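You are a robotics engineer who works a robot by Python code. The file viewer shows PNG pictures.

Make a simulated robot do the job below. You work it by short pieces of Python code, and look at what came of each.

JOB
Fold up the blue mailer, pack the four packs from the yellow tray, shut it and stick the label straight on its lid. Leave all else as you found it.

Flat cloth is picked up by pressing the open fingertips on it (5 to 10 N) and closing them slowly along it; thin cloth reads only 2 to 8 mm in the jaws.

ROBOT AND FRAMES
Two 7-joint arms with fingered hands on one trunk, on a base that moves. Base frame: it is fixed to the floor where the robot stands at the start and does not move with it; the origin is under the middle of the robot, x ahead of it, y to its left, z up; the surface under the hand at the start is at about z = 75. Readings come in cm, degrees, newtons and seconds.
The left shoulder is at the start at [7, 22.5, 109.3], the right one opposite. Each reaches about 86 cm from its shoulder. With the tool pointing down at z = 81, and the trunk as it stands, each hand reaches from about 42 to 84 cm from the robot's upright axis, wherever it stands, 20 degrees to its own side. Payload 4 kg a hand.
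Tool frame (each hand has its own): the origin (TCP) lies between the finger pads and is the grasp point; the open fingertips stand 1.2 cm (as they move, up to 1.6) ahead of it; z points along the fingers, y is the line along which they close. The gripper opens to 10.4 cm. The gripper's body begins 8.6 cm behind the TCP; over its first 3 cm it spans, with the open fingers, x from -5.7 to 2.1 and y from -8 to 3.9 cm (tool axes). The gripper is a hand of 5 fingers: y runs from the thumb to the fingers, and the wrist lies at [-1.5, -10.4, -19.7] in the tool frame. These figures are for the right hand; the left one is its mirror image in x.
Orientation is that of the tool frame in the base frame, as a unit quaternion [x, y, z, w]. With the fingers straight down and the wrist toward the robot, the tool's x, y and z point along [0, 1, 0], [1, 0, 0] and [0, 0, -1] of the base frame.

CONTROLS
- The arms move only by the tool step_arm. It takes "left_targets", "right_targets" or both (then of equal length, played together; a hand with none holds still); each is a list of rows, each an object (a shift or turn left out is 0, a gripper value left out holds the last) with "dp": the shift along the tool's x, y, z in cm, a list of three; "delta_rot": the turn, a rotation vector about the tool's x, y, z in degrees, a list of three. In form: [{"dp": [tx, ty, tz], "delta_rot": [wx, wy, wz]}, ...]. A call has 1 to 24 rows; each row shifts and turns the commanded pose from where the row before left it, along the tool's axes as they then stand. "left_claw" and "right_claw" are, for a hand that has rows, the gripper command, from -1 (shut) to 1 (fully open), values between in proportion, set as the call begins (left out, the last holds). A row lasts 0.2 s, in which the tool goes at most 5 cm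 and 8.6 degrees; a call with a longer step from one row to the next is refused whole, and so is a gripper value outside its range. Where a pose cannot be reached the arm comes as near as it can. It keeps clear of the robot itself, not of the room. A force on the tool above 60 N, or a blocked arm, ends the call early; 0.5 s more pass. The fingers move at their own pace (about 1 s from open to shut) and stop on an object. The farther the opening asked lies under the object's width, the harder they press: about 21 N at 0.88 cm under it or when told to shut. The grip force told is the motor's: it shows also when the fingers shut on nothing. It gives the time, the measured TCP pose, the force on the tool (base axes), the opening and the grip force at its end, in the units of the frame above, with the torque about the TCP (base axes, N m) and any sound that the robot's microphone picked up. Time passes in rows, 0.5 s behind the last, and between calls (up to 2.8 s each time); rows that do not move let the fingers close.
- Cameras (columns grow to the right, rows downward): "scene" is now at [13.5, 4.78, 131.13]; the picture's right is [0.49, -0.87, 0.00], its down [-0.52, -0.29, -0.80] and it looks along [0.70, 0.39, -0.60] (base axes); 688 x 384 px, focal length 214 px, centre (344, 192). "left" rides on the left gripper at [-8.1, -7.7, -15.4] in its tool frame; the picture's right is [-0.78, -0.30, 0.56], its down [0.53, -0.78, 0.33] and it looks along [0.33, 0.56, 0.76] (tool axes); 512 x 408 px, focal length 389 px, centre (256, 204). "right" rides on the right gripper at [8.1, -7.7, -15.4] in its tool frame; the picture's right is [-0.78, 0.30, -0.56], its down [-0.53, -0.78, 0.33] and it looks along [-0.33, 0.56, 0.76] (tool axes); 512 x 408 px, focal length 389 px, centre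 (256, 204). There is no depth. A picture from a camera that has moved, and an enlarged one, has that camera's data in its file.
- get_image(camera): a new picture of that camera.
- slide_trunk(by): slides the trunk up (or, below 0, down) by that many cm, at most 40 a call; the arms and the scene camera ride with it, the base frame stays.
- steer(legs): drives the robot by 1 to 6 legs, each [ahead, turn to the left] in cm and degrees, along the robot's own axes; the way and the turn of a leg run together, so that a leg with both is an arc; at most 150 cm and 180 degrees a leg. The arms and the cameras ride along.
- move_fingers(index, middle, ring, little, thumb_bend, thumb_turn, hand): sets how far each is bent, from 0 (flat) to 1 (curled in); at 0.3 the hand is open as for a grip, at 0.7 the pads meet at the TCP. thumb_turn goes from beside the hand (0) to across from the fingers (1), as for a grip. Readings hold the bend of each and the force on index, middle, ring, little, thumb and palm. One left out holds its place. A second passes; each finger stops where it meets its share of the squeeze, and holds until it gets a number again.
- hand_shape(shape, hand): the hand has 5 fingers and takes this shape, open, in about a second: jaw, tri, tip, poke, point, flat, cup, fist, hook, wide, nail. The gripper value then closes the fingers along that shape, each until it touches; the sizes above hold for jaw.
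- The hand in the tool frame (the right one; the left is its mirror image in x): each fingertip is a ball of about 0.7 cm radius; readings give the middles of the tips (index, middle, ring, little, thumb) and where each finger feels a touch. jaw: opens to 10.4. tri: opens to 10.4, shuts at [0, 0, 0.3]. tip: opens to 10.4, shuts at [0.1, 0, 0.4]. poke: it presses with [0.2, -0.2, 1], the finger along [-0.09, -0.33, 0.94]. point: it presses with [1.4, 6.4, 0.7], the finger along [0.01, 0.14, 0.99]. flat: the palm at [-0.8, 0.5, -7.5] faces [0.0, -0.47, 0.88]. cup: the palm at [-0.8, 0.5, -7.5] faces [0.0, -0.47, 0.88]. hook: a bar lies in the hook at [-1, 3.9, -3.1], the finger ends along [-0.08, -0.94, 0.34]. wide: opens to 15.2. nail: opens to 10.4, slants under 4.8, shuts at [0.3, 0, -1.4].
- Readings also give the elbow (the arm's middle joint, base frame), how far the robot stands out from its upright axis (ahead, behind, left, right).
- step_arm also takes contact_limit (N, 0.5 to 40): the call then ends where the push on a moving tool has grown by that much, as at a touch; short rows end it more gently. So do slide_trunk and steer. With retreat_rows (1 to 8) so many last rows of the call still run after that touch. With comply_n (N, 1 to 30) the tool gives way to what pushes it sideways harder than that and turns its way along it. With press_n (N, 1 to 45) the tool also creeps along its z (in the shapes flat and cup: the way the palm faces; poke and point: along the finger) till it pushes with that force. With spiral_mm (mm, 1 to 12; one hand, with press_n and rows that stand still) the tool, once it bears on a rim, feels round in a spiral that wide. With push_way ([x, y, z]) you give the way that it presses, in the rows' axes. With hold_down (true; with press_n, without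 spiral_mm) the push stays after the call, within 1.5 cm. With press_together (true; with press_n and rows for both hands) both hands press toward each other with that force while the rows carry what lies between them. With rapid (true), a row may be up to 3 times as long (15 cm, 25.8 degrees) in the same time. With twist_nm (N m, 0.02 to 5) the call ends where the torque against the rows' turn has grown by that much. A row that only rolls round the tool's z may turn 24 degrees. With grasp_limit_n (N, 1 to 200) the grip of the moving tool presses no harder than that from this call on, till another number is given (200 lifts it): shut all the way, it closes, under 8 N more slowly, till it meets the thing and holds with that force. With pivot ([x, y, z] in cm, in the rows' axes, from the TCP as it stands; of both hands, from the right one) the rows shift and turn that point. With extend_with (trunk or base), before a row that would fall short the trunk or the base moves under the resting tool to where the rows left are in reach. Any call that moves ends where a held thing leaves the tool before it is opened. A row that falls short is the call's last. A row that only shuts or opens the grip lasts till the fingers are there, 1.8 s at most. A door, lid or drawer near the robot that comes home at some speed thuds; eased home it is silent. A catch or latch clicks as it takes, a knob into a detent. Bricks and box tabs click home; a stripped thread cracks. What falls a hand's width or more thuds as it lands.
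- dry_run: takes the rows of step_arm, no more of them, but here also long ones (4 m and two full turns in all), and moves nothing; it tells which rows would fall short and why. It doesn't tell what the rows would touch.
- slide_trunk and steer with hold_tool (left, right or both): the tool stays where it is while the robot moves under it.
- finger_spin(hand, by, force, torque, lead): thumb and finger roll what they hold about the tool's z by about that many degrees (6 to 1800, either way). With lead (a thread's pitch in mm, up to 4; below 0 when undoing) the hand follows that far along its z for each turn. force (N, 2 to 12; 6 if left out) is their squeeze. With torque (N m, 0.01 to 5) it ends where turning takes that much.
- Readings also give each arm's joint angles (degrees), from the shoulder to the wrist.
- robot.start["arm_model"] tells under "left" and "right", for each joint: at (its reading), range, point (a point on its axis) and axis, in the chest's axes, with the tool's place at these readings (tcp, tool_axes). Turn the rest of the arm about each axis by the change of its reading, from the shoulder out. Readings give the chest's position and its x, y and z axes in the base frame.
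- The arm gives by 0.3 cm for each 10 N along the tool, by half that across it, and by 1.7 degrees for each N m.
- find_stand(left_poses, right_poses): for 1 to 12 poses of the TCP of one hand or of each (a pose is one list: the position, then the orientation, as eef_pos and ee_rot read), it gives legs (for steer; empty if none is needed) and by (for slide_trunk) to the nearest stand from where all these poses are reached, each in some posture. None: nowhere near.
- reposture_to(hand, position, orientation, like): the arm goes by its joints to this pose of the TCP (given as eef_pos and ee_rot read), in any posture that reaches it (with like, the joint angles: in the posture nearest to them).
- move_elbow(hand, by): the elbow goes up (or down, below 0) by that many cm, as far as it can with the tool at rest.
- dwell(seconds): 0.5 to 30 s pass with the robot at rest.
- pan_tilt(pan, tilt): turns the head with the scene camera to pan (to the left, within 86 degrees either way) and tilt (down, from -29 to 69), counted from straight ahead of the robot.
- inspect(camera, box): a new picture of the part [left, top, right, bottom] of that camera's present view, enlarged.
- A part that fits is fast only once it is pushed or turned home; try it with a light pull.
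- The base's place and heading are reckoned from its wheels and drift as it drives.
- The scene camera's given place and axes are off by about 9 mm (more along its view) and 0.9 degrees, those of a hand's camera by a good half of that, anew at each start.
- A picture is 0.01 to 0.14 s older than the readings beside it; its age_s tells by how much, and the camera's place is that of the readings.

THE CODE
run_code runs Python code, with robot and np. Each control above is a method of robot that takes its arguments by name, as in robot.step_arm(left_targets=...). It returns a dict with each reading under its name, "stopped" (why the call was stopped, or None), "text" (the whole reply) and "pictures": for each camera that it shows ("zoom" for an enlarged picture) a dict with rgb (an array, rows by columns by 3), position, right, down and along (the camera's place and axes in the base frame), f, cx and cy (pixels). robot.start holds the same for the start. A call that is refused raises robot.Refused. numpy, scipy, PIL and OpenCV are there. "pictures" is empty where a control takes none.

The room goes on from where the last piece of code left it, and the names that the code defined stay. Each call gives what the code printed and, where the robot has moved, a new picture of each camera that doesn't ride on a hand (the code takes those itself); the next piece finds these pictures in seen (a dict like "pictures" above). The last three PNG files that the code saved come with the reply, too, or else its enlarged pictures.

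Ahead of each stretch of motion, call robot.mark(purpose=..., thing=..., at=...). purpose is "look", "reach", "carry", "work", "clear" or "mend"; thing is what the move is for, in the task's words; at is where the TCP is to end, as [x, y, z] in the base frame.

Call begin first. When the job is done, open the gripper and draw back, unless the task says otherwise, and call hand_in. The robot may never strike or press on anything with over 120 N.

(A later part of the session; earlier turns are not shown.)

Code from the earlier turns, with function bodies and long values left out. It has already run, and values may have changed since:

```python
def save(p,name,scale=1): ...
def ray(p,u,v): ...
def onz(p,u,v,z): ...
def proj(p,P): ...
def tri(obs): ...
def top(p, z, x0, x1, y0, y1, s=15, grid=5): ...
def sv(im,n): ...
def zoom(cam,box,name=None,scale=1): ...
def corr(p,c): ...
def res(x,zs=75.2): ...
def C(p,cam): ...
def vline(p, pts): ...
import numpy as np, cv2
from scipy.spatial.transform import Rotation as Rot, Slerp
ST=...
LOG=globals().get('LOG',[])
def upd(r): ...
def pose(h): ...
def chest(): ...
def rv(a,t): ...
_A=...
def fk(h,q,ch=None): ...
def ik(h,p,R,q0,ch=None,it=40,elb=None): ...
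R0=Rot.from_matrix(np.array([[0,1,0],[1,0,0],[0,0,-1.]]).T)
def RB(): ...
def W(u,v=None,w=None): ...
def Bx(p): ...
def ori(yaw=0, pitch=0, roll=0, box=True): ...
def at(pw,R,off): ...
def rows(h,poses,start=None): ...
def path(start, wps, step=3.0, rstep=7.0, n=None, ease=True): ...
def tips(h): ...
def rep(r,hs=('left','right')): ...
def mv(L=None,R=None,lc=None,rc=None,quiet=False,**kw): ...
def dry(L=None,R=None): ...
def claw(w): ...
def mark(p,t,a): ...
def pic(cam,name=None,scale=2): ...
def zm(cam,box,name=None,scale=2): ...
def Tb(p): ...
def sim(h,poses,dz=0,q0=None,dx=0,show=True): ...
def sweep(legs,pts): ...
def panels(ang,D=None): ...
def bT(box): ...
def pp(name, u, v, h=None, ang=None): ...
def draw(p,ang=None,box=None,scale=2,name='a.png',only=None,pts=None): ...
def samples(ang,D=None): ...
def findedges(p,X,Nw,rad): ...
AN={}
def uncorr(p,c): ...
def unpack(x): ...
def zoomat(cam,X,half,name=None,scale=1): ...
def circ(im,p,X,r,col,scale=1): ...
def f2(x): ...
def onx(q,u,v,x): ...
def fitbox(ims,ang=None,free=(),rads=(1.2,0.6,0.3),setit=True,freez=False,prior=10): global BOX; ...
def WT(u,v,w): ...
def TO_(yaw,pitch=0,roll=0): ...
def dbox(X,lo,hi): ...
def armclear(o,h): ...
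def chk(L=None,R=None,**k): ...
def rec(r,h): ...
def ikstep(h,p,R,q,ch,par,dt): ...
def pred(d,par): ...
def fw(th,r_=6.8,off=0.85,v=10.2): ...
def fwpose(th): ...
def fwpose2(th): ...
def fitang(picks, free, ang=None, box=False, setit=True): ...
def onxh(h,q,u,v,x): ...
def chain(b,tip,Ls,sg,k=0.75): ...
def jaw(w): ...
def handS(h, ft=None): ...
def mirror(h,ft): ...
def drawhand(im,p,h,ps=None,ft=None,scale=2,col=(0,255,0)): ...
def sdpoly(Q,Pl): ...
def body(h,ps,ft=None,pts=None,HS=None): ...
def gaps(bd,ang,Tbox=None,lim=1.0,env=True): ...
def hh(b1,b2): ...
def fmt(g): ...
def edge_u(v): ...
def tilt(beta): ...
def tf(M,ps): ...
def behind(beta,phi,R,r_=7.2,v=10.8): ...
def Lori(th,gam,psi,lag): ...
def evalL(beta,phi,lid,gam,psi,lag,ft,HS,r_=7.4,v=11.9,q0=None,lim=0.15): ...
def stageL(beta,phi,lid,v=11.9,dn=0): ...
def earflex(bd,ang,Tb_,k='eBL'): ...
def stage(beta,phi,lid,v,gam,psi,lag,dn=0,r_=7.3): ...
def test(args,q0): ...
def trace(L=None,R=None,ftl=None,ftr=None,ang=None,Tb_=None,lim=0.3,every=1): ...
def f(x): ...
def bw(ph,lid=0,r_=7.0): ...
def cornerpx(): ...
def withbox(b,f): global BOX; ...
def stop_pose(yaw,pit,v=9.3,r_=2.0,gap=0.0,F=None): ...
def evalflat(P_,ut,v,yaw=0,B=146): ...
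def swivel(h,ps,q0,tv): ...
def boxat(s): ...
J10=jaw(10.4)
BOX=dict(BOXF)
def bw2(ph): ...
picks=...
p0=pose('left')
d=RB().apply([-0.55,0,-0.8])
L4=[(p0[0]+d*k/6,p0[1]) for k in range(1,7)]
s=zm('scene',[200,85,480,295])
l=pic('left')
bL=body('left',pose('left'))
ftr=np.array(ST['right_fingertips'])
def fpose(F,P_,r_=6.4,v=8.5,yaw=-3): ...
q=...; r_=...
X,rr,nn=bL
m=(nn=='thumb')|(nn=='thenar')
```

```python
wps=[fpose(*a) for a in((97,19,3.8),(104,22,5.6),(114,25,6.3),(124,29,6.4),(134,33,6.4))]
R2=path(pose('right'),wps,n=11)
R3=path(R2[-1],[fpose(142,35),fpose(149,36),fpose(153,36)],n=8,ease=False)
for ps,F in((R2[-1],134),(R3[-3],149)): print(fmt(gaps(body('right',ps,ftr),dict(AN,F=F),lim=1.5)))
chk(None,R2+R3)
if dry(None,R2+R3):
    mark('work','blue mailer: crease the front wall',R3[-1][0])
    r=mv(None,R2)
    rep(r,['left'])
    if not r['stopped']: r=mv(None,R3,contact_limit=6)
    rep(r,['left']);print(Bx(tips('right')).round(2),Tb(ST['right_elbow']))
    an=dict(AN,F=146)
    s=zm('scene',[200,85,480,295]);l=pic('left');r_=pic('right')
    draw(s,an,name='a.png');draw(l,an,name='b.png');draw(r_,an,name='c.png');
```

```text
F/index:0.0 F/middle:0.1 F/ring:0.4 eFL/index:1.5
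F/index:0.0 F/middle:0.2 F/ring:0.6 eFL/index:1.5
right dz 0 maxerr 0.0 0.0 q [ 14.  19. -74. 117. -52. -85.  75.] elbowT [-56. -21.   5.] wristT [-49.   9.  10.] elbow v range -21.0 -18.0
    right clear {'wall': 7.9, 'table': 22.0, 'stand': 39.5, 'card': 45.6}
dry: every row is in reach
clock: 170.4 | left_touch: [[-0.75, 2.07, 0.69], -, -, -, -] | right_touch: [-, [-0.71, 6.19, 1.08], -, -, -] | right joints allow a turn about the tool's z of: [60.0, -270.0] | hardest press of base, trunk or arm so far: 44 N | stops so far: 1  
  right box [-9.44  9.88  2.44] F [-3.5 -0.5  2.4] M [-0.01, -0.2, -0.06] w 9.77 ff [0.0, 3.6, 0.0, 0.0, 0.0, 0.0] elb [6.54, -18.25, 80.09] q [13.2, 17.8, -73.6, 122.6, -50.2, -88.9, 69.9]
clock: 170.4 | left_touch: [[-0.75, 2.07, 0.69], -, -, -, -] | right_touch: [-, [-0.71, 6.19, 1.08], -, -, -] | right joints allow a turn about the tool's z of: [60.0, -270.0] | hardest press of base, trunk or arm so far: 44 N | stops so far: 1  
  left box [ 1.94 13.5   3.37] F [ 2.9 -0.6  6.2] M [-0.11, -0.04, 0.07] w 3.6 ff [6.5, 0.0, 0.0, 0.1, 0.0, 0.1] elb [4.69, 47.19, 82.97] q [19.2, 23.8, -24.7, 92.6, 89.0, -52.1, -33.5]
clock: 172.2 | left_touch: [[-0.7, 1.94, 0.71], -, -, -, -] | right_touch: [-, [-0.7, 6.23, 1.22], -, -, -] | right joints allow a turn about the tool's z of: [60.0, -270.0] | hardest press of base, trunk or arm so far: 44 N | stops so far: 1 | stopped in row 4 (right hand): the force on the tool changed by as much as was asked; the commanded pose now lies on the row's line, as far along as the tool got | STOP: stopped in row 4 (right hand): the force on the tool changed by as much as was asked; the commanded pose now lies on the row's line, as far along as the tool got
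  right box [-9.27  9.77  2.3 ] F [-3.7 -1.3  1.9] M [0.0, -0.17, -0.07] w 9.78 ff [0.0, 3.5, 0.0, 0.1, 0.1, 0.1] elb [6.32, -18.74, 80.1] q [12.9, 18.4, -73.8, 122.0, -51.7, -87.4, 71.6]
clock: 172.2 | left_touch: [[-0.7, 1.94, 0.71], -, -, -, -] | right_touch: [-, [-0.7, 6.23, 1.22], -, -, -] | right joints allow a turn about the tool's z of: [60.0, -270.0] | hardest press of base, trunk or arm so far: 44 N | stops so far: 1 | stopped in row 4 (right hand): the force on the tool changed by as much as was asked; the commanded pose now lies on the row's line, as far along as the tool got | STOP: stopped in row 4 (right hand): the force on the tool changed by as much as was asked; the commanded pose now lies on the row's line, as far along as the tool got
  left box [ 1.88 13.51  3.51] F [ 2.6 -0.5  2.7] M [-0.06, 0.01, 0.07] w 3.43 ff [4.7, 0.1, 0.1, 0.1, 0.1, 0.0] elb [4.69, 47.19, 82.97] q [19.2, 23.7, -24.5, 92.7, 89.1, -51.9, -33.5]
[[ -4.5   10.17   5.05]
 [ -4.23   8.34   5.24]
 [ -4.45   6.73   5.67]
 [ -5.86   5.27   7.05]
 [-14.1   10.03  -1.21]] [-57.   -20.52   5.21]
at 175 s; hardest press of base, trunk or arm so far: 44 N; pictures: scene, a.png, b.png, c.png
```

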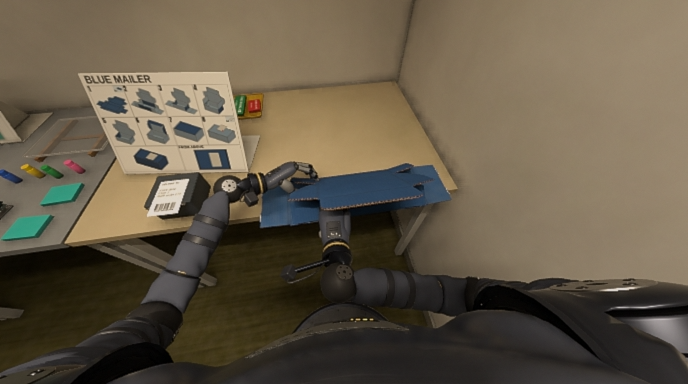

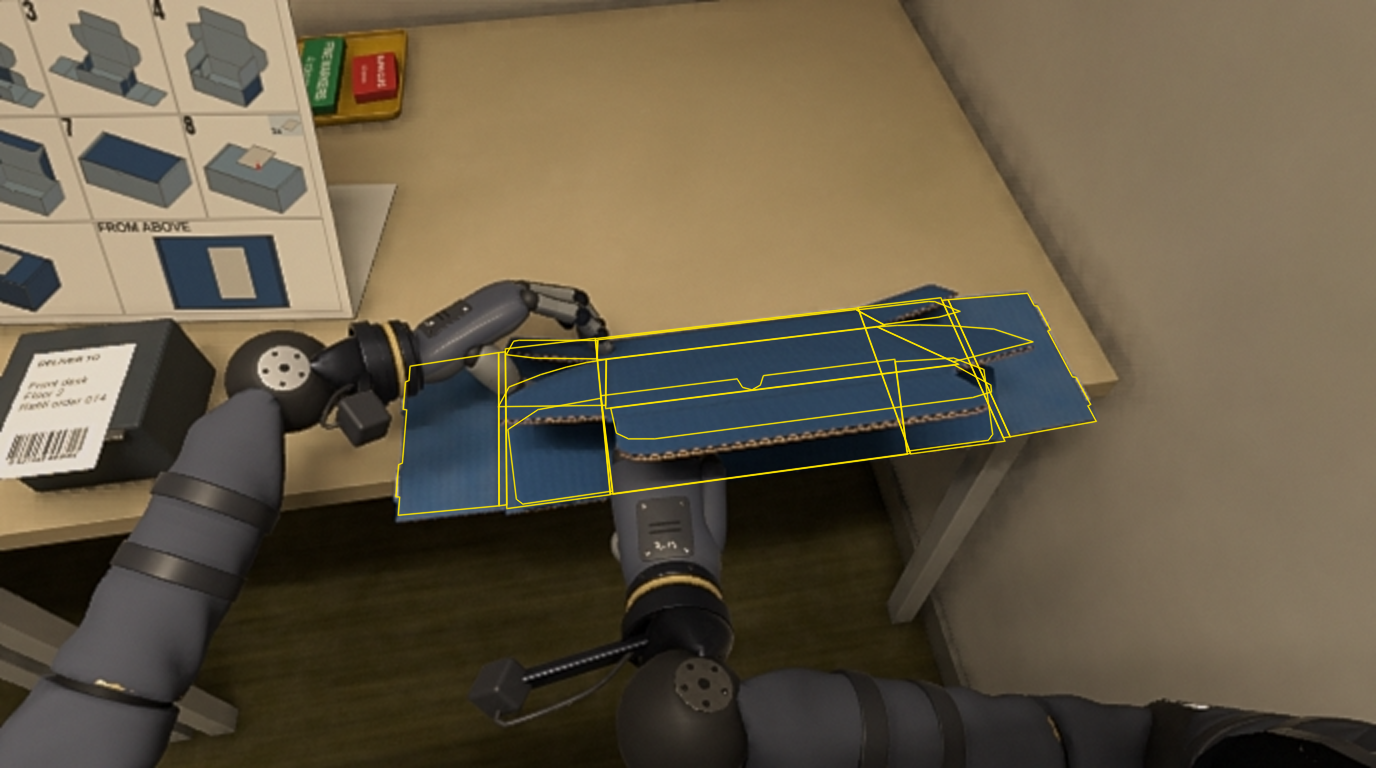

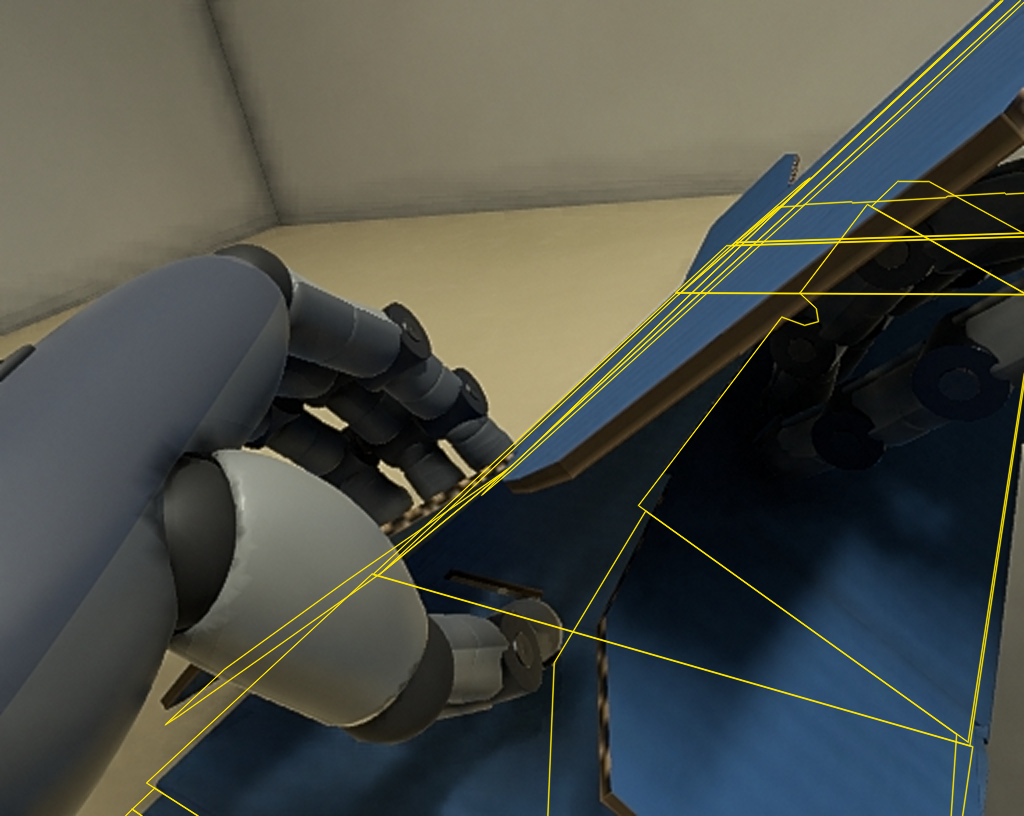

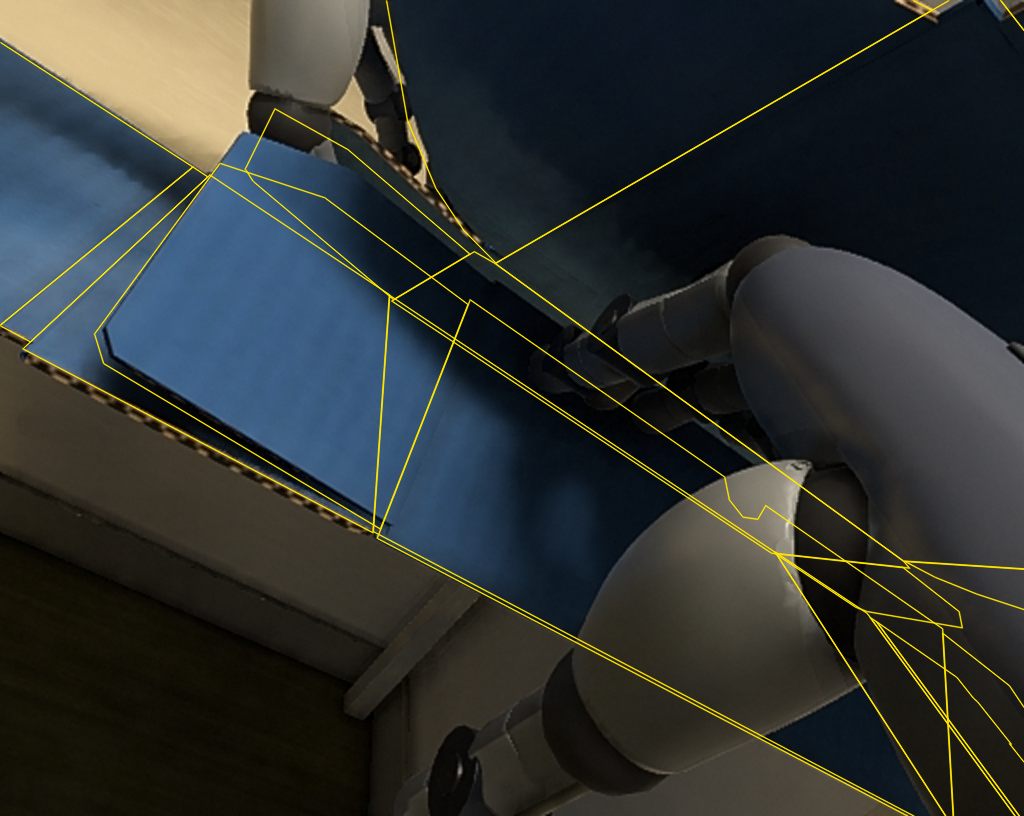

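```python
p0=pose('right');d=RB().apply([0.75,0,-0.95])
R4=[(p0[0]+d*k/8,p0[1]) for k in range(1,9)]
r=mv(None,R4+[R4[-1]]*16,keep='r',contact_limit=9)
rep(r,['left']);print(Bx(tips('right')).round(2))
an=dict(AN,F=142,B=144)
s=zm('scene',[200,85,480,295]);l=pic('left');r_=pic('right')
draw(s,an,name='a.png');draw(l,an,name='b.png');draw(r_,an,name='c.png');
```

```text
clock: 179.3 | left_touch: [[-0.63, 2.13, 0.58], -, -, -, -] | right_touch: [-, [-0.71, 6.22, 1.24], -, -, -] | right joints allow a turn about the tool's z of: [60.0, -260.0] | hardest press of base, trunk or arm so far: 44 N | stops so far: 1 | stopped in row 9 (right hand): the force on the tool changed by as much as was asked; the commanded pose now lies on the row's line, as far along as the tool got | STOP: stopped in row 9 (right hand): the force on the tool changed by as much as was asked; the commanded pose now lies on the row's line, as far along as the tool got
  right box [-8.64  9.82  1.8 ] F [-4.5 -0.8  3.3] M [0.04, -0.37, -0.12] w 9.89 ff [0.0, 5.7, 0.1, 0.1, 0.1, 0.0] elb [6.3, -18.5, 79.97] q [12.8, 18.6, -74.1, 120.0, -53.8, -85.7, 73.8]
clock: 179.3 | left_touch: [[-0.63, 2.13, 0.58], -, -, -, -] | right_touch: [-, [-0.71, 6.22, 1.24], -, -, -] | right joints allow a turn about the tool's z of: [60.0, -260.0] | hardest press of base, trunk or arm so far: 44 N | stops so far: 1 | stopped in row 9 (right hand): the force on the tool changed by as much as was asked; the commanded pose now lies on the row's line, as far along as the tool got | STOP: stopped in row 9 (right hand): the force on the tool changed by as much as was asked; the commanded pose now lies on the row's line, as far along as the tool got
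  left box [ 2.16 13.56  3.41] F [ 2.9 -0.8  1.8] M [-0.02, 0.01, 0.03] w 3.68 ff [3.8, 0.0, 0.1, 0.0, 0.0, 0.0] elb [4.7, 47.64, 82.71] q [19.2, 23.7, -24.4, 92.6, 89.0, -51.7, -33.5]
[[ -3.75  10.15   5.05]
 [ -3.73   8.46   4.95]
 [ -3.94   6.77   5.32]
 [ -5.39   5.32   6.65]
 [-13.36  10.09  -1.86]]
at 179 s; hardest press of base, trunk or arm so far: 44 N; pictures: scene, a.png, b.png, c.png
```

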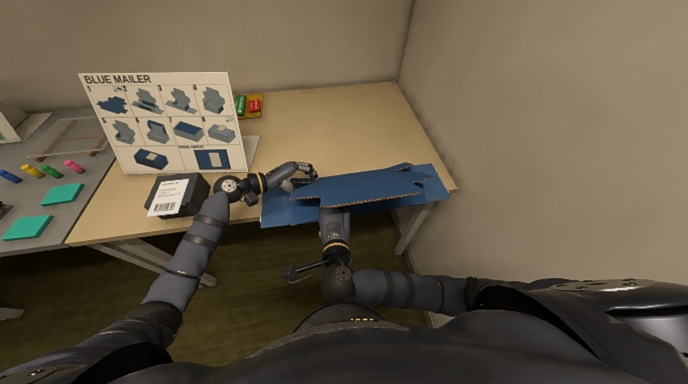

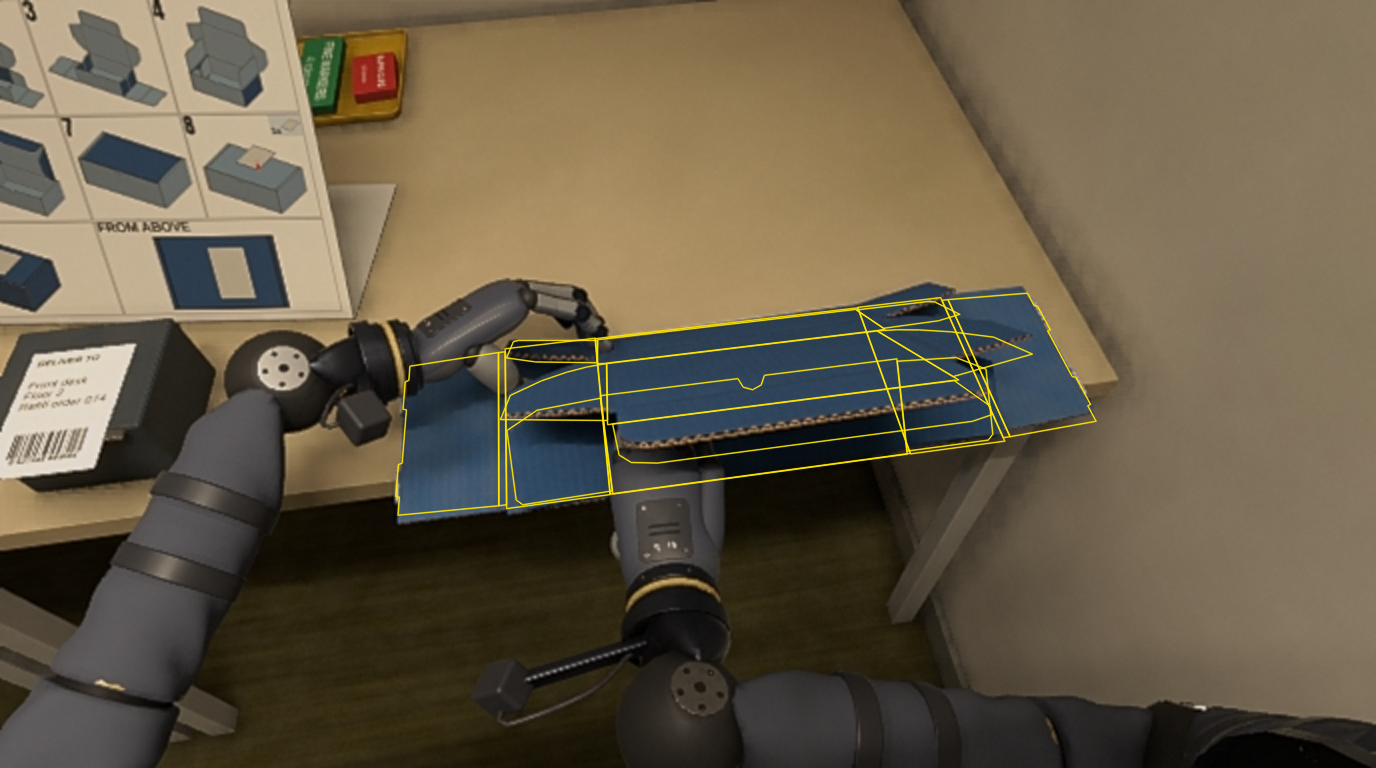

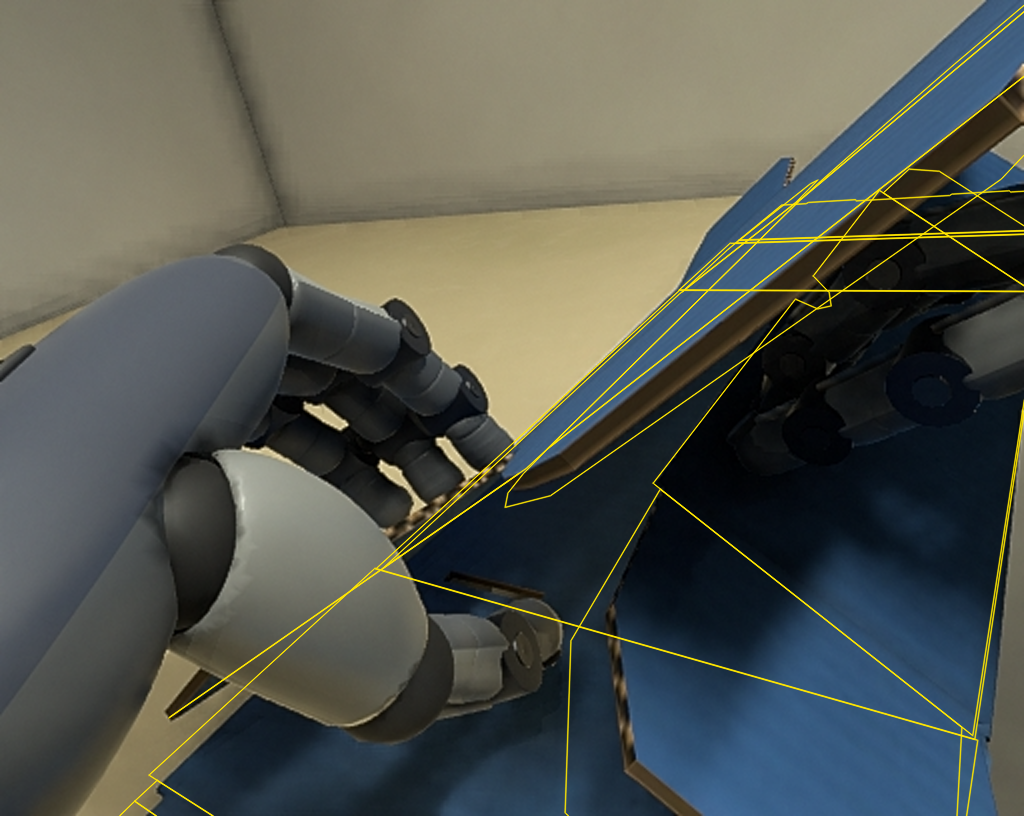

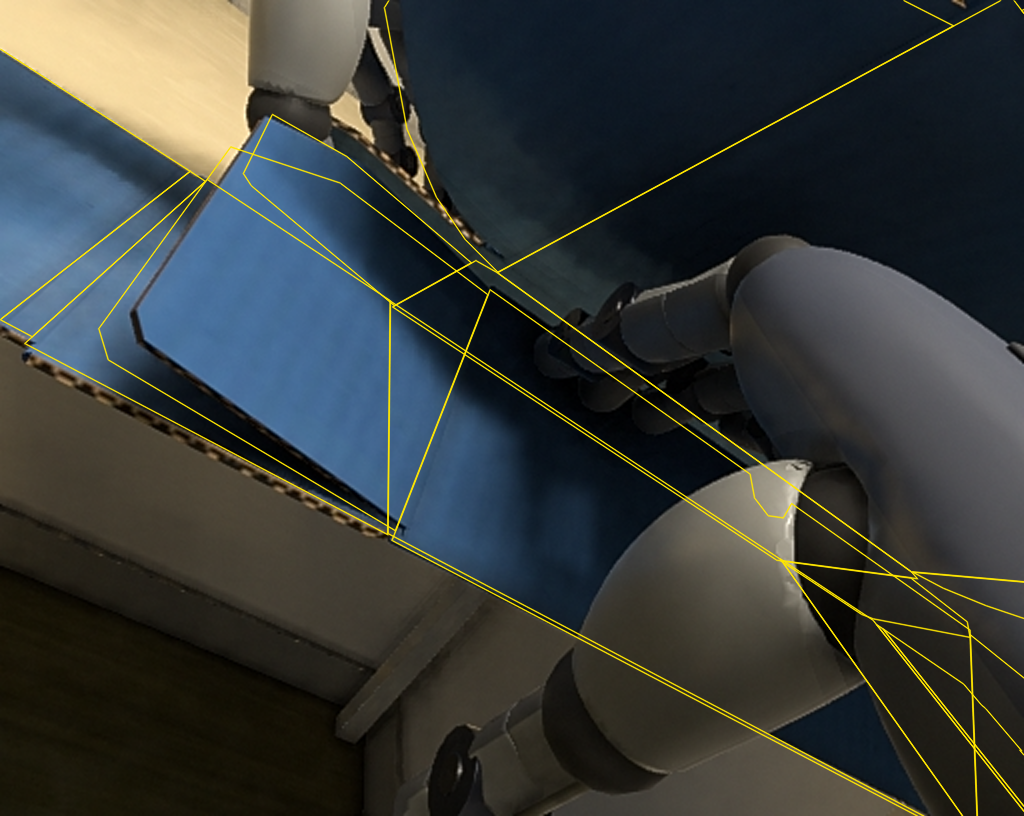

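```python
X,rr,nn=handS('right',J10)
for n_ in('index','middle','ring','little','thumb'):
    m=nn==n_;i=np.argmax((X[m,1]+rr[m]) if n_!='thumb' else -(X[m,1]-rr[m]));print(n_,X[m][i].round(2),rr[m][i])
im=cv2.resize(np.array(r_['rgb']).astype(np.uint8),None,fx=2,fy=2,interpolation=cv2.INTER_CUBIC);drawhand(im,r_,'right');sv(im,'c.png')
im=cv2.resize(np.array(l['rgb']).astype(np.uint8),None,fx=2,fy=2,interpolation=cv2.INTER_CUBIC);drawhand(im,l,'left');drawhand(im,l,'right',col=(255,0,0));sv(im,'b.png')
def ypr(R):
    return (((RB().inv()*R)*R0.inv()).as_euler('ZYX',degrees=True)*[1,-1,1]).round(0)
print(ypr(pose('left')[1]),ypr(bw(85)[1]),ypr(bw2(85)[1]),ypr(pose('right')[1]))
```

```text
index [0.6  5.92 0.35] 0.68
middle [-1.11  6.43 -1.56] 0.75
ring [-2.81  6.27 -1.93] 0.75
little [-4.3   5.92 -1.65] 0.68
thumb [ 0.   -5.92  0.23] 0.75
[-43.  31. -32.] [ -5.  -1. -69.] [-32.  22. -52.] [-3. 37.  1.]
at 179 s; hardest press of base, trunk or arm so far: 44 N; pictures: c.png, b.png
```

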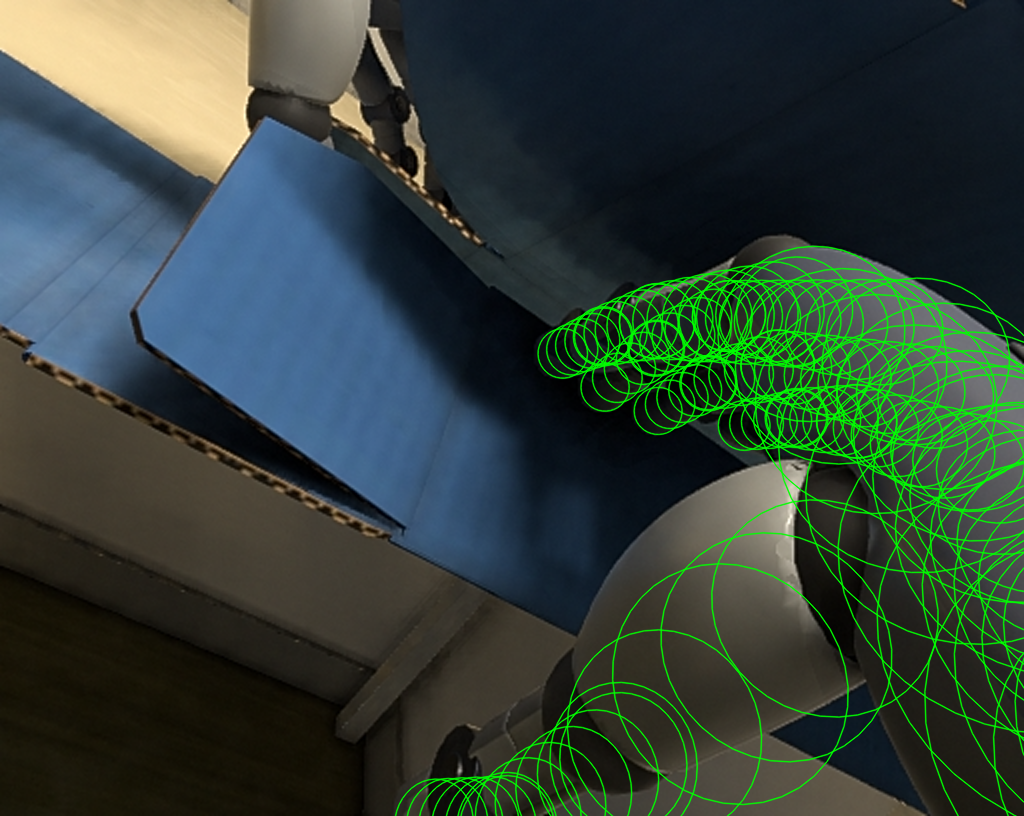

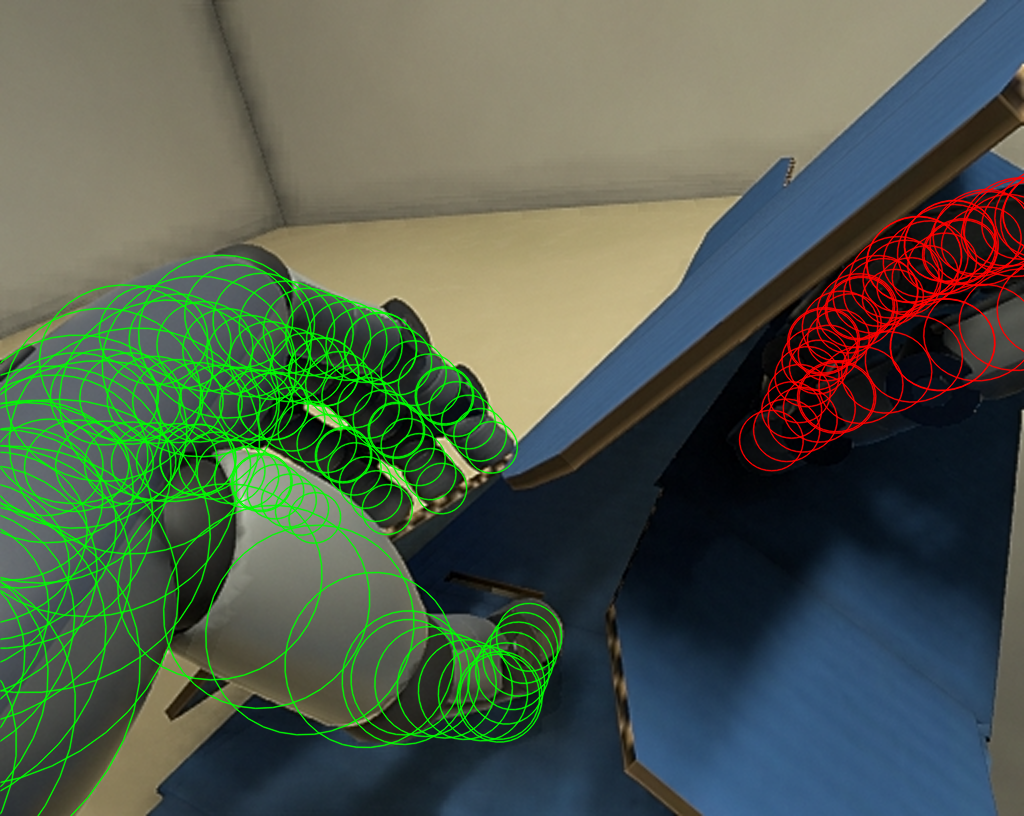

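```python
src='''
def pdist(X,ang,Tbox=None):
    Tbox=bT(BOX) if Tbox is None else Tbox;out={}
    for k,(T,Pl,_) in panels(ang).items():
        M=np.linalg.inv(Tbox@T);Y=X@M[:3,:3].T+M[:3,3];Pl=np.array(Pl,float);lo,hi=Pl.min(0),Pl.max(0)
        d=dbox(Y,[*lo,0.08],[*hi,0.08])
        if len(Pl)>4:
            m=d<6
            if m.any(): d[m]=np.hypot(sdpoly(Y[m,:2],Pl),Y[m,2]-0.08)
        out[k]=d-0.08
    return out
def envd(X):
    Y=Tb(X);a=(Y[:,0]+7.2)*0.6+Y[:,2]*0.8;b=(Y[:,0]+7.2)*0.8-Y[:,2]*0.6
    return np.min([Y[:,1]+34.4-2,dbox(Y,[-24.9,-34,-3],[45,90,0]),dbox(Y,[-25.5,46,0],[-11.3,58.2,7.2])-2,dbox(np.c_[a,Y[:,1],b],[0,34.3,0],[31,77,0.6])-2],0)
def armcost(h,P,Rm,dz=0):
    c,Rc=chest();sg=1 if h=='left' else -1;S=c+[0,0,dz]+Rc@[6.98,22.5*sg,0]
    a=Rm@np.array([0,.6019,.7986]);Wp=P+Rm@np.array([1.5*sg,-10.4,-19.7])-0*a
    d=Wp-S;D=np.linalg.norm(d,axis=1);e=d/D[:,None];x=(33.05**2-31.07**2+D**2)/(2*D);rad=np.sqrt(np.maximum(33.05**2-x**2,0))
    g=np.array([0,0,-1.])+Rc[:,1]*sg*0.35;g=g-e*(e@g)[:,None];g/=np.linalg.norm(g,axis=1)[:,None];E=S+e*x[:,None]+g*rad[:,None]
    f=Wp-E;f/=np.linalg.norm(f,axis=1)[:,None];q6=np.degrees(np.arccos(np.clip((f*a).sum(1),-1,1)))
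    return np.maximum(q6-103,0)*.4+np.maximum(D-61,0)+np.maximum(29-D,0),E,Wp
def plan(h,stages,grid,other=None,start=None,wrot=0.004,mar=0.6,dz=0,show=True):
    G=np.array(grid,float);Rs=RB()*Rot.from_euler('ZYX',G*[1,-1,1],degrees=True)*R0;Rm=Rs.as_matrix();N=len(G);C=[];PS=[]
    for s in stages:
        ft=mirror(h,jaw(s['w'])) if 'ft' not in s else s['ft'];S,r,n=handS(h,ft);tip=ft[s.get('tip',0)] if 'off' not in s else s['off']
        P=W(s['X'])-Rm@tip;X=P[:,None]+np.einsum('nij,mj->nmi',Rm,S);ac,E,Wp=armcost(h,P,Rm,dz)
        t=np.linspace(0,1,5)[None,:,None];X=np.concatenate([X,E[:,None]+(Wp-E)[:,None]*t],1);r=np.r_[r,np.linspace(5,4.2,5)];n=np.r_[n,['forearm']*5]
        near=np.r_[np.min(np.linalg.norm(S[:,None]-ft[None,s.get('touch',[0,1,2])],axis=-1),1)<s.get('len',1.6),[False]*5]
        Xf=X.reshape(-1,3);c=ac.copy()
        for k,d in pdist(Xf,s['ang']).items():
            d=d.reshape(N,-1)-r;m=np.where(near,-0.03,mar*0.6) if k in s['on'] else np.where(near,0.25,mar)
            c+=5*np.maximum(m-d,0).max(1)**2*4
        c+=20*np.maximum(mar-(envd(Xf).reshape(N,-1)-r),0).max(1)**2
        if other is not None:
            from scipy.spatial import cKDTree
            dd,ii=cKDTree(other[0]).query(Xf,k=4,distance_upper_bound=12);ro=np.r_[other[1],0][ii];d=(dd-ro).min(1).reshape(N,-1)-r;c+=10*np.maximum(1.5-d,0).max(1)**2
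        if 'pref' in s: c+=0.001*((G-s['pref'])**2).sum(1)
        C.append(c);PS.append(P)
    Q=Rs.as_quat();Dm=(np.degrees(2*np.arccos(np.clip(abs(Q@Q.T),0,1))).astype(np.float32))**2*wrot
    V=C[0]+(0 if start is None else wrot*np.degrees((start.inv()*Rs).magnitude())**2*0.5);B=[]
    for c in C[1:]:
        M=V[:,None].astype(np.float32)+Dm;B.append(M.argmin(0));V=M.min(0)+c
    i=[int(V.argmin())]
    for b in B[::-1]: i.append(int(b[i[-1]]))
    i=i[::-1];out=[(PS[k][j],Rs[j]) for k,j in enumerate(i)]
    if show:
        for k,j in enumerate(i):
            s=stages[k];ft=mirror(h,jaw(s['w'])) if 'ft' not in s else s['ft'];b=body(h,out[k],ft)
            print(k,G[j],'c %.1f'%C[k][j],np.round(s['X'],1),fmt(gaps(b,s['ang'],lim=0.4)),hh(b,other) if other is not None else '')
    return out,G[i]
def grid3(a,b,c): return [(x,y,z) for x in a for y in b for z in c]
def ypr(R): return (((RB().inv()*R)*R0.inv()).as_euler('ZYX',degrees=True)*[1,-1,1]).round(0)
'''
open('lib5.py','w').write(src);exec(src)
AN.update(B=143,F=141,eBL=-15,eBR=-18,eFL=-20,eFR=-20)
A0=dict(AN,B=82,F=83,eBL=-10,eFL=-14,eBR=-12,eFR=-14,lid=-1)
holdR=(W(2.0,-4.6,1.0),ori(80,0,0));bH=body('right',holdR,jaw(8),pts=sim('right',path(pose('right'),[(W(-10,7,11.5),ori(15,20)),(W(2,-4.6,9),ori(80,0)),holdR]))[-1][3])
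print(fmt(gaps(bH,A0,lim=2)))
st_=[dict(ang=dict(A0,eBL=e),X=pp('eBL',8.2+r0,12.34+5.9,-0.72,dict(A0,eBL=e)),w=3.5,on=['eBL']) for e,r0 in((-10,5.8),(15,5.6),(40,5.4),(65,5.2),(90,5.2),(110,5.2),(128,5.2),(145,5.2))]
import time;t0=time.time()
EB,Gs=plan('left',st_,grid3(range(-50,31,10),range(-10,51,10),range(-80,11,10)),other=bH,start=bw2(85)[1]);print(time.time()-t0)
chk(EB);
```

```text
right dz 0 maxerr 0.0 0.0 q [ 45.  41. -50.  91.  83. -69. -47.] elbowT [-46. -32.  19.] wristT [-20. -15.  21.] elbow v range -36.0 -21.0
base/index:-0.4 base/little:1.6 base/middle:-0.4 base/ring:0.0 base/thumb:-0.3 B/little:0.7 B/palm:1.7 B/ring:1.9 lid/little:1.6 lid/palm:1.6 WALL/forearm:-3.0 TABLE/index:-0.2 TABLE/middle:-0.2 TABLE/ring:0.2 TABLE/thumb:-0.2
0 [-20.  20. -50.] c 0.0 [10.8 18.   5.6] eBL/index:0.0 ('index', 'ring', 16.9)
1 [-20.  20. -50.] c 0.0 [ 8.2 18.2  5.7] eBL/index:0.0 ('index', 'middle', 16.5)
2 [-20.  20. -50.] c 0.0 [ 5.8 17.4  5.9] eBL/index:0.0 ('index', 'middle', 15.2)
3 [-20.  20. -50.] c 0.0 [ 4.  15.6  5.9] eBL/index:0.0 ('index', 'middle', 13.3)
4 [-20.  20. -50.] c 0.0 [ 3.1 13.1  6.1] eBL/index:0.0 ('index', 'middle', 10.9)
5 [-20.  20. -50.] c 0.0 [ 3.2 11.1  6. ] eBL/index:0.0 ('index', 'middle', 8.9)
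6 [-10.  20. -50.] c 0.0 [3.8 9.3 5.9] eBL/index:0.0 eBL/middle:0.3 ('index', 'middle', 7.1)
7 [  0.  20. -50.] c 0.2 [4.9 8.  5.8] eBL/index:0.0 eBL/middle:0.1 ('index', 'middle', 5.8)
2.7832398414611816
left dz 0 maxerr 0.0 0.0 q [  4.   8. -21. 109.  33. -38.  26.] elbowT [-60.  37.   4.] wristT [-32.  25.  12.] elbow v range 37.0 48.0
    left clear {'wall': 54.6, 'table': 6.8, 'stand': 2.0, 'card': 12.8}
at 179 s; hardest press of base, trunk or arm so far: 44 N; pictures: none, as the robot has not moved
```

```python
holdR=(W(1.0,-4.6,1.45),ori(70,3,0))
qH,ptsH=swivel('right',holdR,[29,18,-15,92,59,-94,-55],-19);print(qH.round(0),Tb(ptsH[3]),Tb(ptsH[5]))
bH=body('right',holdR,jaw(7),pts=ptsH);print(fmt(gaps(bH,A0,lim=2.5)))
for wd in(4.0,5.0):
  for r0 in(2.5,3.5):
    print('--- w',wd,'r0',r0)
    st_=[dict(ang=dict(A0,eBL=e),X=pp('eBL',8.2+r0,12.34+rho,-0.78,dict(A0,eBL=e)),w=wd,on=['eBL'],tip=4,touch=[4]) for e,rho in((-10,6.2),(15,6),(40,5.8),(65,5.5),(90,5),(110,5),(128,5),(143,5))]
    EB,Gs=plan('left',st_,grid3(range(-60,31,10),range(-10,51,10),range(-90,-9,10)),other=bH,start=bw2(85)[1])
    print([Bx(p+R.apply(mirror('left',jaw(wd))[0])).round(1).tolist() for p,R in EB[-4:]])
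    chk(EB);
```

```text
[ 27.  30. -23.  99.  66. -81. -42.] [-50.07 -27.86  11.21] [-22.85 -16.17  20.61]
base/index:0.2 base/little:2.2 base/middle:0.2 base/ring:0.6 base/thumb:-0.2 B/little:1.4 B/ring:2.4 lid/little:2.3 WALL/forearm:1.5 TABLE/index:0.4 TABLE/middle:0.3 TABLE/thumb:-0.0
--- w 4.0 r0 2.5
0 [-40.  10. -50.] c 8.9 [10.5 18.3  2.3] eBL/thumb:-0.3 TABLE/little:0.5 ('index', 'ring', 16.3)
1 [-40.  10. -50.] c 0.0 [ 7.8 18.4  2.7] eBL/thumb:0.0 ('index', 'middle', 15.1)
2 [-20.  10. -50.] c 0.0 [ 5.5 17.3  3. ] eBL/thumb:0.0 ('index', 'middle', 15.0)
3 [  0.  10. -50.] c 0.0 [ 4.  15.4  3.2] eBL/thumb:0.0 ('thumb', 'middle', 14.1)
4 [ 20.  10. -50.] c 0.0 [ 3.6 13.2  3.3] eBL/thumb:0.0 ('thumb', 'middle', 11.8)
5 [ 30.  10. -50.] c 0.0 [ 3.6 11.4  3.3] eBL/thumb:0.0 ('thumb', 'middle', 10.1)
6 [ 10.   0. -50.] c 7.1 [4.1 9.9 3.2] B/index:0.1 B/middle:0.1 B/ring:0.2 eBL/index:0.3 eBL/ring:0.2 eBL/thumb:0.0 SL/little:0.4 TABLE/little:0.4 ('thumb', 'middle', 8.6)
7 [  0.  10. -60.] c 1.0 [4.9 8.9 3.1] eBL/thumb:0.0 ('thumb', 'middle', 7.6)
[[8.7, 14.6, 4.6], [8.4, 13.7, 4.6], [9.6, 10.4, 3.6], [10.2, 8.5, 4.5]]
left dz 0 maxerr 0.0 0.0 q [ 16.  15. -26.  94.  54. -34.  29.] elbowT [-53.  40.   6.] wristT [-26.  27.  10.] elbow v range 29.0 47.0
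    left clear {'wall': 50.5, 'table': 6.0, 'stand': 4.1, 'card': 3.5}
--- w 4.0 r0 3.5
0 [-40.  10. -50.] c 8.5 [10.6 18.3  3.3] eBL/thumb:-0.3 ('index', 'ring', 16.3)
1 [-30.  10. -60.] c 0.1 [ 8.  18.4  3.6] eBL/thumb:0.0 ('index', 'middle', 16.1)
2 [-20.  10. -60.] c 0.0 [ 5.6 17.3  4. ] eBL/thumb:0.0 ('index', 'middle', 15.1)
3 [-10.  10. -60.] c 0.0 [ 4.1 15.4  4.2] eBL/thumb:0.0 ('index', 'middle', 13.7)
4 [ 10.   0. -60.] c 0.0 [ 3.7 13.2  4.2] eBL/thumb:0.0 ('thumb', 'middle', 11.8)
5 [ 30.   0. -60.] c 0.0 [ 3.7 11.4  4.2] eBL/thumb:0.0 ('thumb', 'middle', 10.0)
6 [ 10.   0. -60.] c 6.1 [4.3 9.9 4.2] B/index:0.1 B/middle:0.1 B/ring:0.2 eBL/index:0.3 eBL/ring:0.2 eBL/thumb:0.0 ('thumb', 'middle', 8.5)
7 [ 10.   0. -60.] c 0.0 [5.  8.9 4.1] eBL/thumb:0.0 ('thumb', 'middle', 7.5)
[[9.2, 13.7, 4.7], [8.7, 13.8, 4.7], [9.7, 10.5, 4.6], [10.5, 9.4, 4.5]]
left dz 0 maxerr 0.0 0.0 q [ 15.  12. -25. 100.  33. -43.  55.] elbowT [-54.  39.   5.] wristT [-27.  25.  13.] elbow v range 31.0 46.0
    left clear {'wall': 53.1, 'table': 6.2, 'stand': 2.3, 'card': 4.0}
--- w 5.0 r0 2.5
0 [-40.  10. -50.] c 6.9 [10.5 18.3  2.3] eBL/thumb:-0.2 ('index', 'ring', 16.1)
1 [-30.  10. -50.] c 0.6 [ 7.8 18.4  2.7] eBL/thumb:0.0 ('index', 'ring', 16.0)
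2 [-20.   0. -40.] c 0.0 [ 5.5 17.3  3. ] eBL/thumb:0.0 ('index', 'middle', 15.1)
3 [-10.   0. -40.] c 0.0 [ 4.  15.4  3.2] eBL/thumb:0.0 ('index', 'middle', 13.9)
4 [  0.   0. -40.] c 0.0 [ 3.6 13.2  3.3] eBL/thumb:0.0 ('thumb', 'middle', 11.8)
5 [ 10.   0. -40.] c 0.0 [ 3.6 11.4  3.3] eBL/thumb:0.0 ('thumb', 'middle', 10.1)
6 [ 20.   0. -40.] c 0.0 [4.1 9.9 3.2] eBL/thumb:0.0 ('thumb', 'middle', 8.6)
7 [ 30.   0. -40.] c 0.0 [4.9 8.9 3.1] eBL/thumb:0.0 ('thumb', 'middle', 7.6)
[[10.0, 12.7, 3.5], [10.0, 12.0, 3.5], [10.4, 11.6, 3.5], [10.7, 11.6, 3.4]]
left dz 0 maxerr 0.0 0.0 q [ 19.   7. -36. 105.  -7. -70.  84.] elbowT [-52.  36.   6.] wristT [-30.  17.  18.] elbow v range 36.0 48.0
    left clear {'wall': 47.2, 'table': 8.0, 'stand': 3.3, 'card': 3.3}
--- w 5.0 r0 3.5
0 [-40.   0. -50.] c 5.6 [10.6 18.3  3.3] eBL/thumb:-0.1 ('index', 'ring', 16.2)
1 [-30.   0. -50.] c 0.1 [ 8.  18.4  3.6] eBL/thumb:0.0 ('index', 'ring', 16.0)
2 [-20.   0. -50.] c 0.0 [ 5.6 17.3  4. ] eBL/thumb:0.0 ('index', 'middle', 15.2)
3 [-10.   0. -50.] c 0.0 [ 4.1 15.4  4.2] eBL/thumb:0.0 ('index', 'middle', 13.9)
4 [  0.   0. -50.] c 0.0 [ 3.7 13.2  4.2] eBL/thumb:0.0 ('thumb', 'middle', 11.8)
5 [  0.   0. -50.] c 0.0 [ 3.7 11.4  4.2] eBL/thumb:0.0 ('thumb', 'middle', 10.0)
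6 [ 10.   0. -60.] c 0.0 [4.3 9.9 4.2] eBL/thumb:0.0 ('thumb', 'middle', 8.5)
7 [ 10.   0. -60.] c 0.0 [5.  8.9 4.1] eBL/thumb:0.0 ('thumb', 'middle', 7.5)
[[10.2, 12.7, 4.6], [10.2, 11.0, 4.6], [10.7, 10.7, 4.6], [11.4, 9.6, 4.5]]
left dz 0 maxerr 0.0 0.0 q [ 17.  16. -29.  99.  32. -40.  61.] elbowT [-53.  41.   6.] wristT [-27.  25.  13.] elbow v range 39.0 47.0
    left clear {'wall': 55.3, 'table': 8.4, 'stand': 4.9, 'card': 3.4}
at 179 s; hardest press of base, trunk or arm so far: 44 N; pictures: none, as the robot has not moved
```

```python
def swivel(h,ps,q0,tv,dz=0):
    c,Rc=chest();ch=(c+[0,0,dz],Rc);q=ik(h,ps[0],ps[1],q0,ch)[0];lo,hi=_A[h]['rng'].T
    for k in range(60):
        t,Rt,pts,axs=fk(h,q,ch);J=np.vstack([np.cross(axs,t-pts).T,20*axs.T]);nv=np.linalg.svd(J)[2][-1]
        Je=np.cross(axs,pts[3]-pts).T;Je[:,3:]=0;dv=(Je@nv)@(WT(0,1,0)-WT(0,0,0));e=tv-Tb(pts[3])[1]
        if abs(e)<0.2 or abs(dv)<0.5: break
        q2=q+np.degrees(nv*np.clip(e/dv,-.05,.05))
        if (q2<lo+3).any() or (q2>hi-3).any(): break
        q=ik(h,ps[0],ps[1],q2,ch,it=3)[0]
    return q,fk(h,q,ch)[2]
def jpath(h,q0,q1,n=14):
    out=[]
    for t in np.linspace(0,1,n):
        p_,R_,pts,_=fk(h,np.array(q0)+(np.array(q1)-q0)*t);out.append(((p_,Rot.from_matrix(R_)),pts))
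    return out
holdR=(W(1.2,-2.8,1.35),ori(52,4,0));J4=jaw(4.5)
qH,ptsH=swivel('right',holdR,[29,18,-15,92,59,-94,-55],-18);print(qH.round(0),Tb(ptsH[3]),Tb(ptsH[5]))
bH=body('right',holdR,J4,pts=ptsH);print(fmt(gaps(bH,A0,lim=2.5)),'max v',(Bx(bH[0])[:,1]+bH[1]).max().round(1))
# release
RR=path(pose('right'),[fpose(128,32),fpose(112,27,6.8),fpose(100,22,7.6),at(W(-8.6,7.5,10.0),ori(0,20),ftr[1])],n=10)
LL=path(pose('left'),[bw2(128),bw2(112),bw2(97),bw2(80)],n=10)
o=sim('right',RR);print(np.array([x[0] for x in o])[:,[3,5]].round(0).T)
RU=path(RR[-1],[(W(-10.0,6.5,11.3),ori(12,16))],n=5);o=sim('right',RR+RU);print(np.array([x[0] for x in o])[-5:,[3,5]].round(0).T,fmt(gaps(body('right',RU[-1],J4),A0,lim=3)))
above=(holdR[0]+[0,0,6.5],holdR[1]);qA,ptsA=swivel('right',above,qH,-17);print(qA.round(0))
for ps,pts in jpath('right',o[-1][0],qA,10): print(Bx(ps[0]).round(1),Tb(pts[3]).round(0),fmt(gaps(body('right',ps,J4,pts=pts),A0,lim=2)))
dry(LL,RR+RU)
```

```text
[ 17.  11.  -7. 106.  40. -88. -34.] [-53.3  -18.     5.81] [-26.22 -13.3   20.3 ]
base/index:0.0 base/little:2.0 base/middle:-0.0 base/ring:0.4 base/thumb:-0.3 B/little:1.3 B/ring:1.9 lid/little:2.2 TABLE/index:0.2 TABLE/middle:0.1 TABLE/thumb:-0.2 max v 1.2
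right dz 0 maxerr 0.0 0.0 q [  10.   12.  -66.  140.  -39. -103.   49.] elbowT [-58. -17.   4.] wristT [-52.   7.  23.] elbow v range -21.0 -17.0
[[ 121.  123.  125.  127.  130.  132.  134.  136.  139.  140.]
 [ -86.  -88.  -91.  -93.  -96. -100. -102. -102. -103. -103.]]
right dz 0 maxerr 0.0 0.0 q [  16.   15.  -48.  142.  -10. -100.   37.] elbowT [-54. -19.   6.] wristT [-46.   2.  27.] elbow v range -21.0 -17.0
[[ 140.  141.  142.  142.  142.]
 [-102. -101. -100. -100. -100.]] 
[ 23.   9.  -5. 111.  40. -99. -30.]
[-10.    6.5  11.3] [-54. -19.   6.] 
[-8.4  5.5 10.3] [-54. -19.   6.] F/thumb:1.3
[-6.9  4.4  9.4] [-53. -19.   6.] F/thumb:-0.3
[-5.5  3.3  8.8] [-53. -18.   6.] F/thumb:0.1
[-4.1  2.2  8.2] [-52. -18.   6.] F/thumb:1.2
[-2.9  1.1  7.9] [-52. -18.   6.] 
[-1.8  0.1  7.6] [-51. -18.   7.] 
[-0.8 -0.9  7.6] [-51. -17.   7.] 
[ 0.2 -1.9  7.6] [-50. -17.   7.] 
[ 1.2 -2.8  7.9] [-50. -17.   7.] 
dry: every row is in reach
at 179 s; hardest press of base, trunk or arm so far: 44 N; pictures: scene
```

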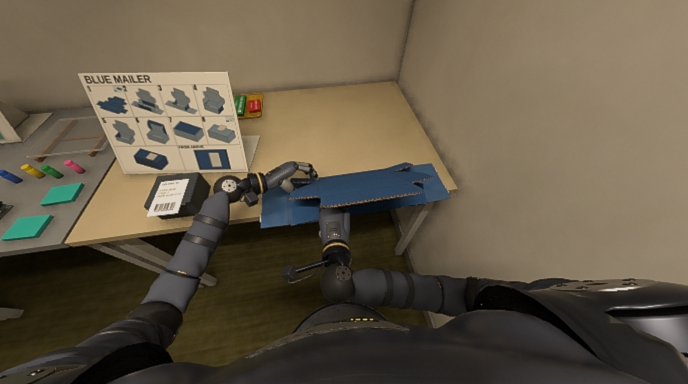

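```python
RR=path(pose('right'),[fpose(128,32),fpose(112,26,6.6),fpose(98,20,7.0),fpose(90,17,7.3)],n=9)
LL=path(pose('left'),[bw2(128),bw2(112),bw2(97),bw2(82)],n=9)
o=sim('right',RR)
if dry(LL,RR):
    mark('clear','blue mailer: let front and back wall spring up',RR[-1][0])
    r=mv(LL,RR)
    print(Tb(ST['right_elbow']))
    AN.update(A0);AN['F']=90
    s=zm('scene',[220,85,460,265]);l=pic('left');r_=pic('right')
    draw(s,name='a.png');draw(l,name='b.png');draw(r_,name='c.png');
```

```text
right dz 0 maxerr 0.0 0.0 q [   8.    9.  -66.  135.  -40. -104.   52.] elbowT [-59. -15.   4.] wristT [-52.   9.  22.] elbow v range -21.0 -15.0
dry: every row is in reach
clock: 181.6 | left joints allow a turn about the tool's z of: [50.0, -170.0] | right joints allow a turn about the tool's z of: [30.0, -320.0] | hardest press of base, trunk or arm so far: 44 N | stops so far: 1  
  left box [ 8.38 13.26  5.94] F [-0.4  0.2 -0.1] M [0.05, 0.02, -0.01] w 3.56 ff [0.1, 0.0, 0.0, 0.0, 0.1, 0.0] elb [11.95, 44.56, 85.23] q [32.2, 17.4, -23.0, 71.2, 97.9, -60.9, -25.9]
  right box [-14.69   9.77   6.13] F [-0.1  0.2 -0.5] M [-0.02, 0.03, 0.04] w 9.69 ff [0.2, 0.2, 0.1, 0.0, 0.0, 0.0] elb [5.66, -14.1, 79.46] q [11.5, 9.9, -67.6, 135.1, -36.9, -106.6, 53.6]
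[-57.21 -15.84   4.57]
at 184 s; hardest press of base, trunk or arm so far: 44 N; pictures: scene, a.png, b.png, c.png
```

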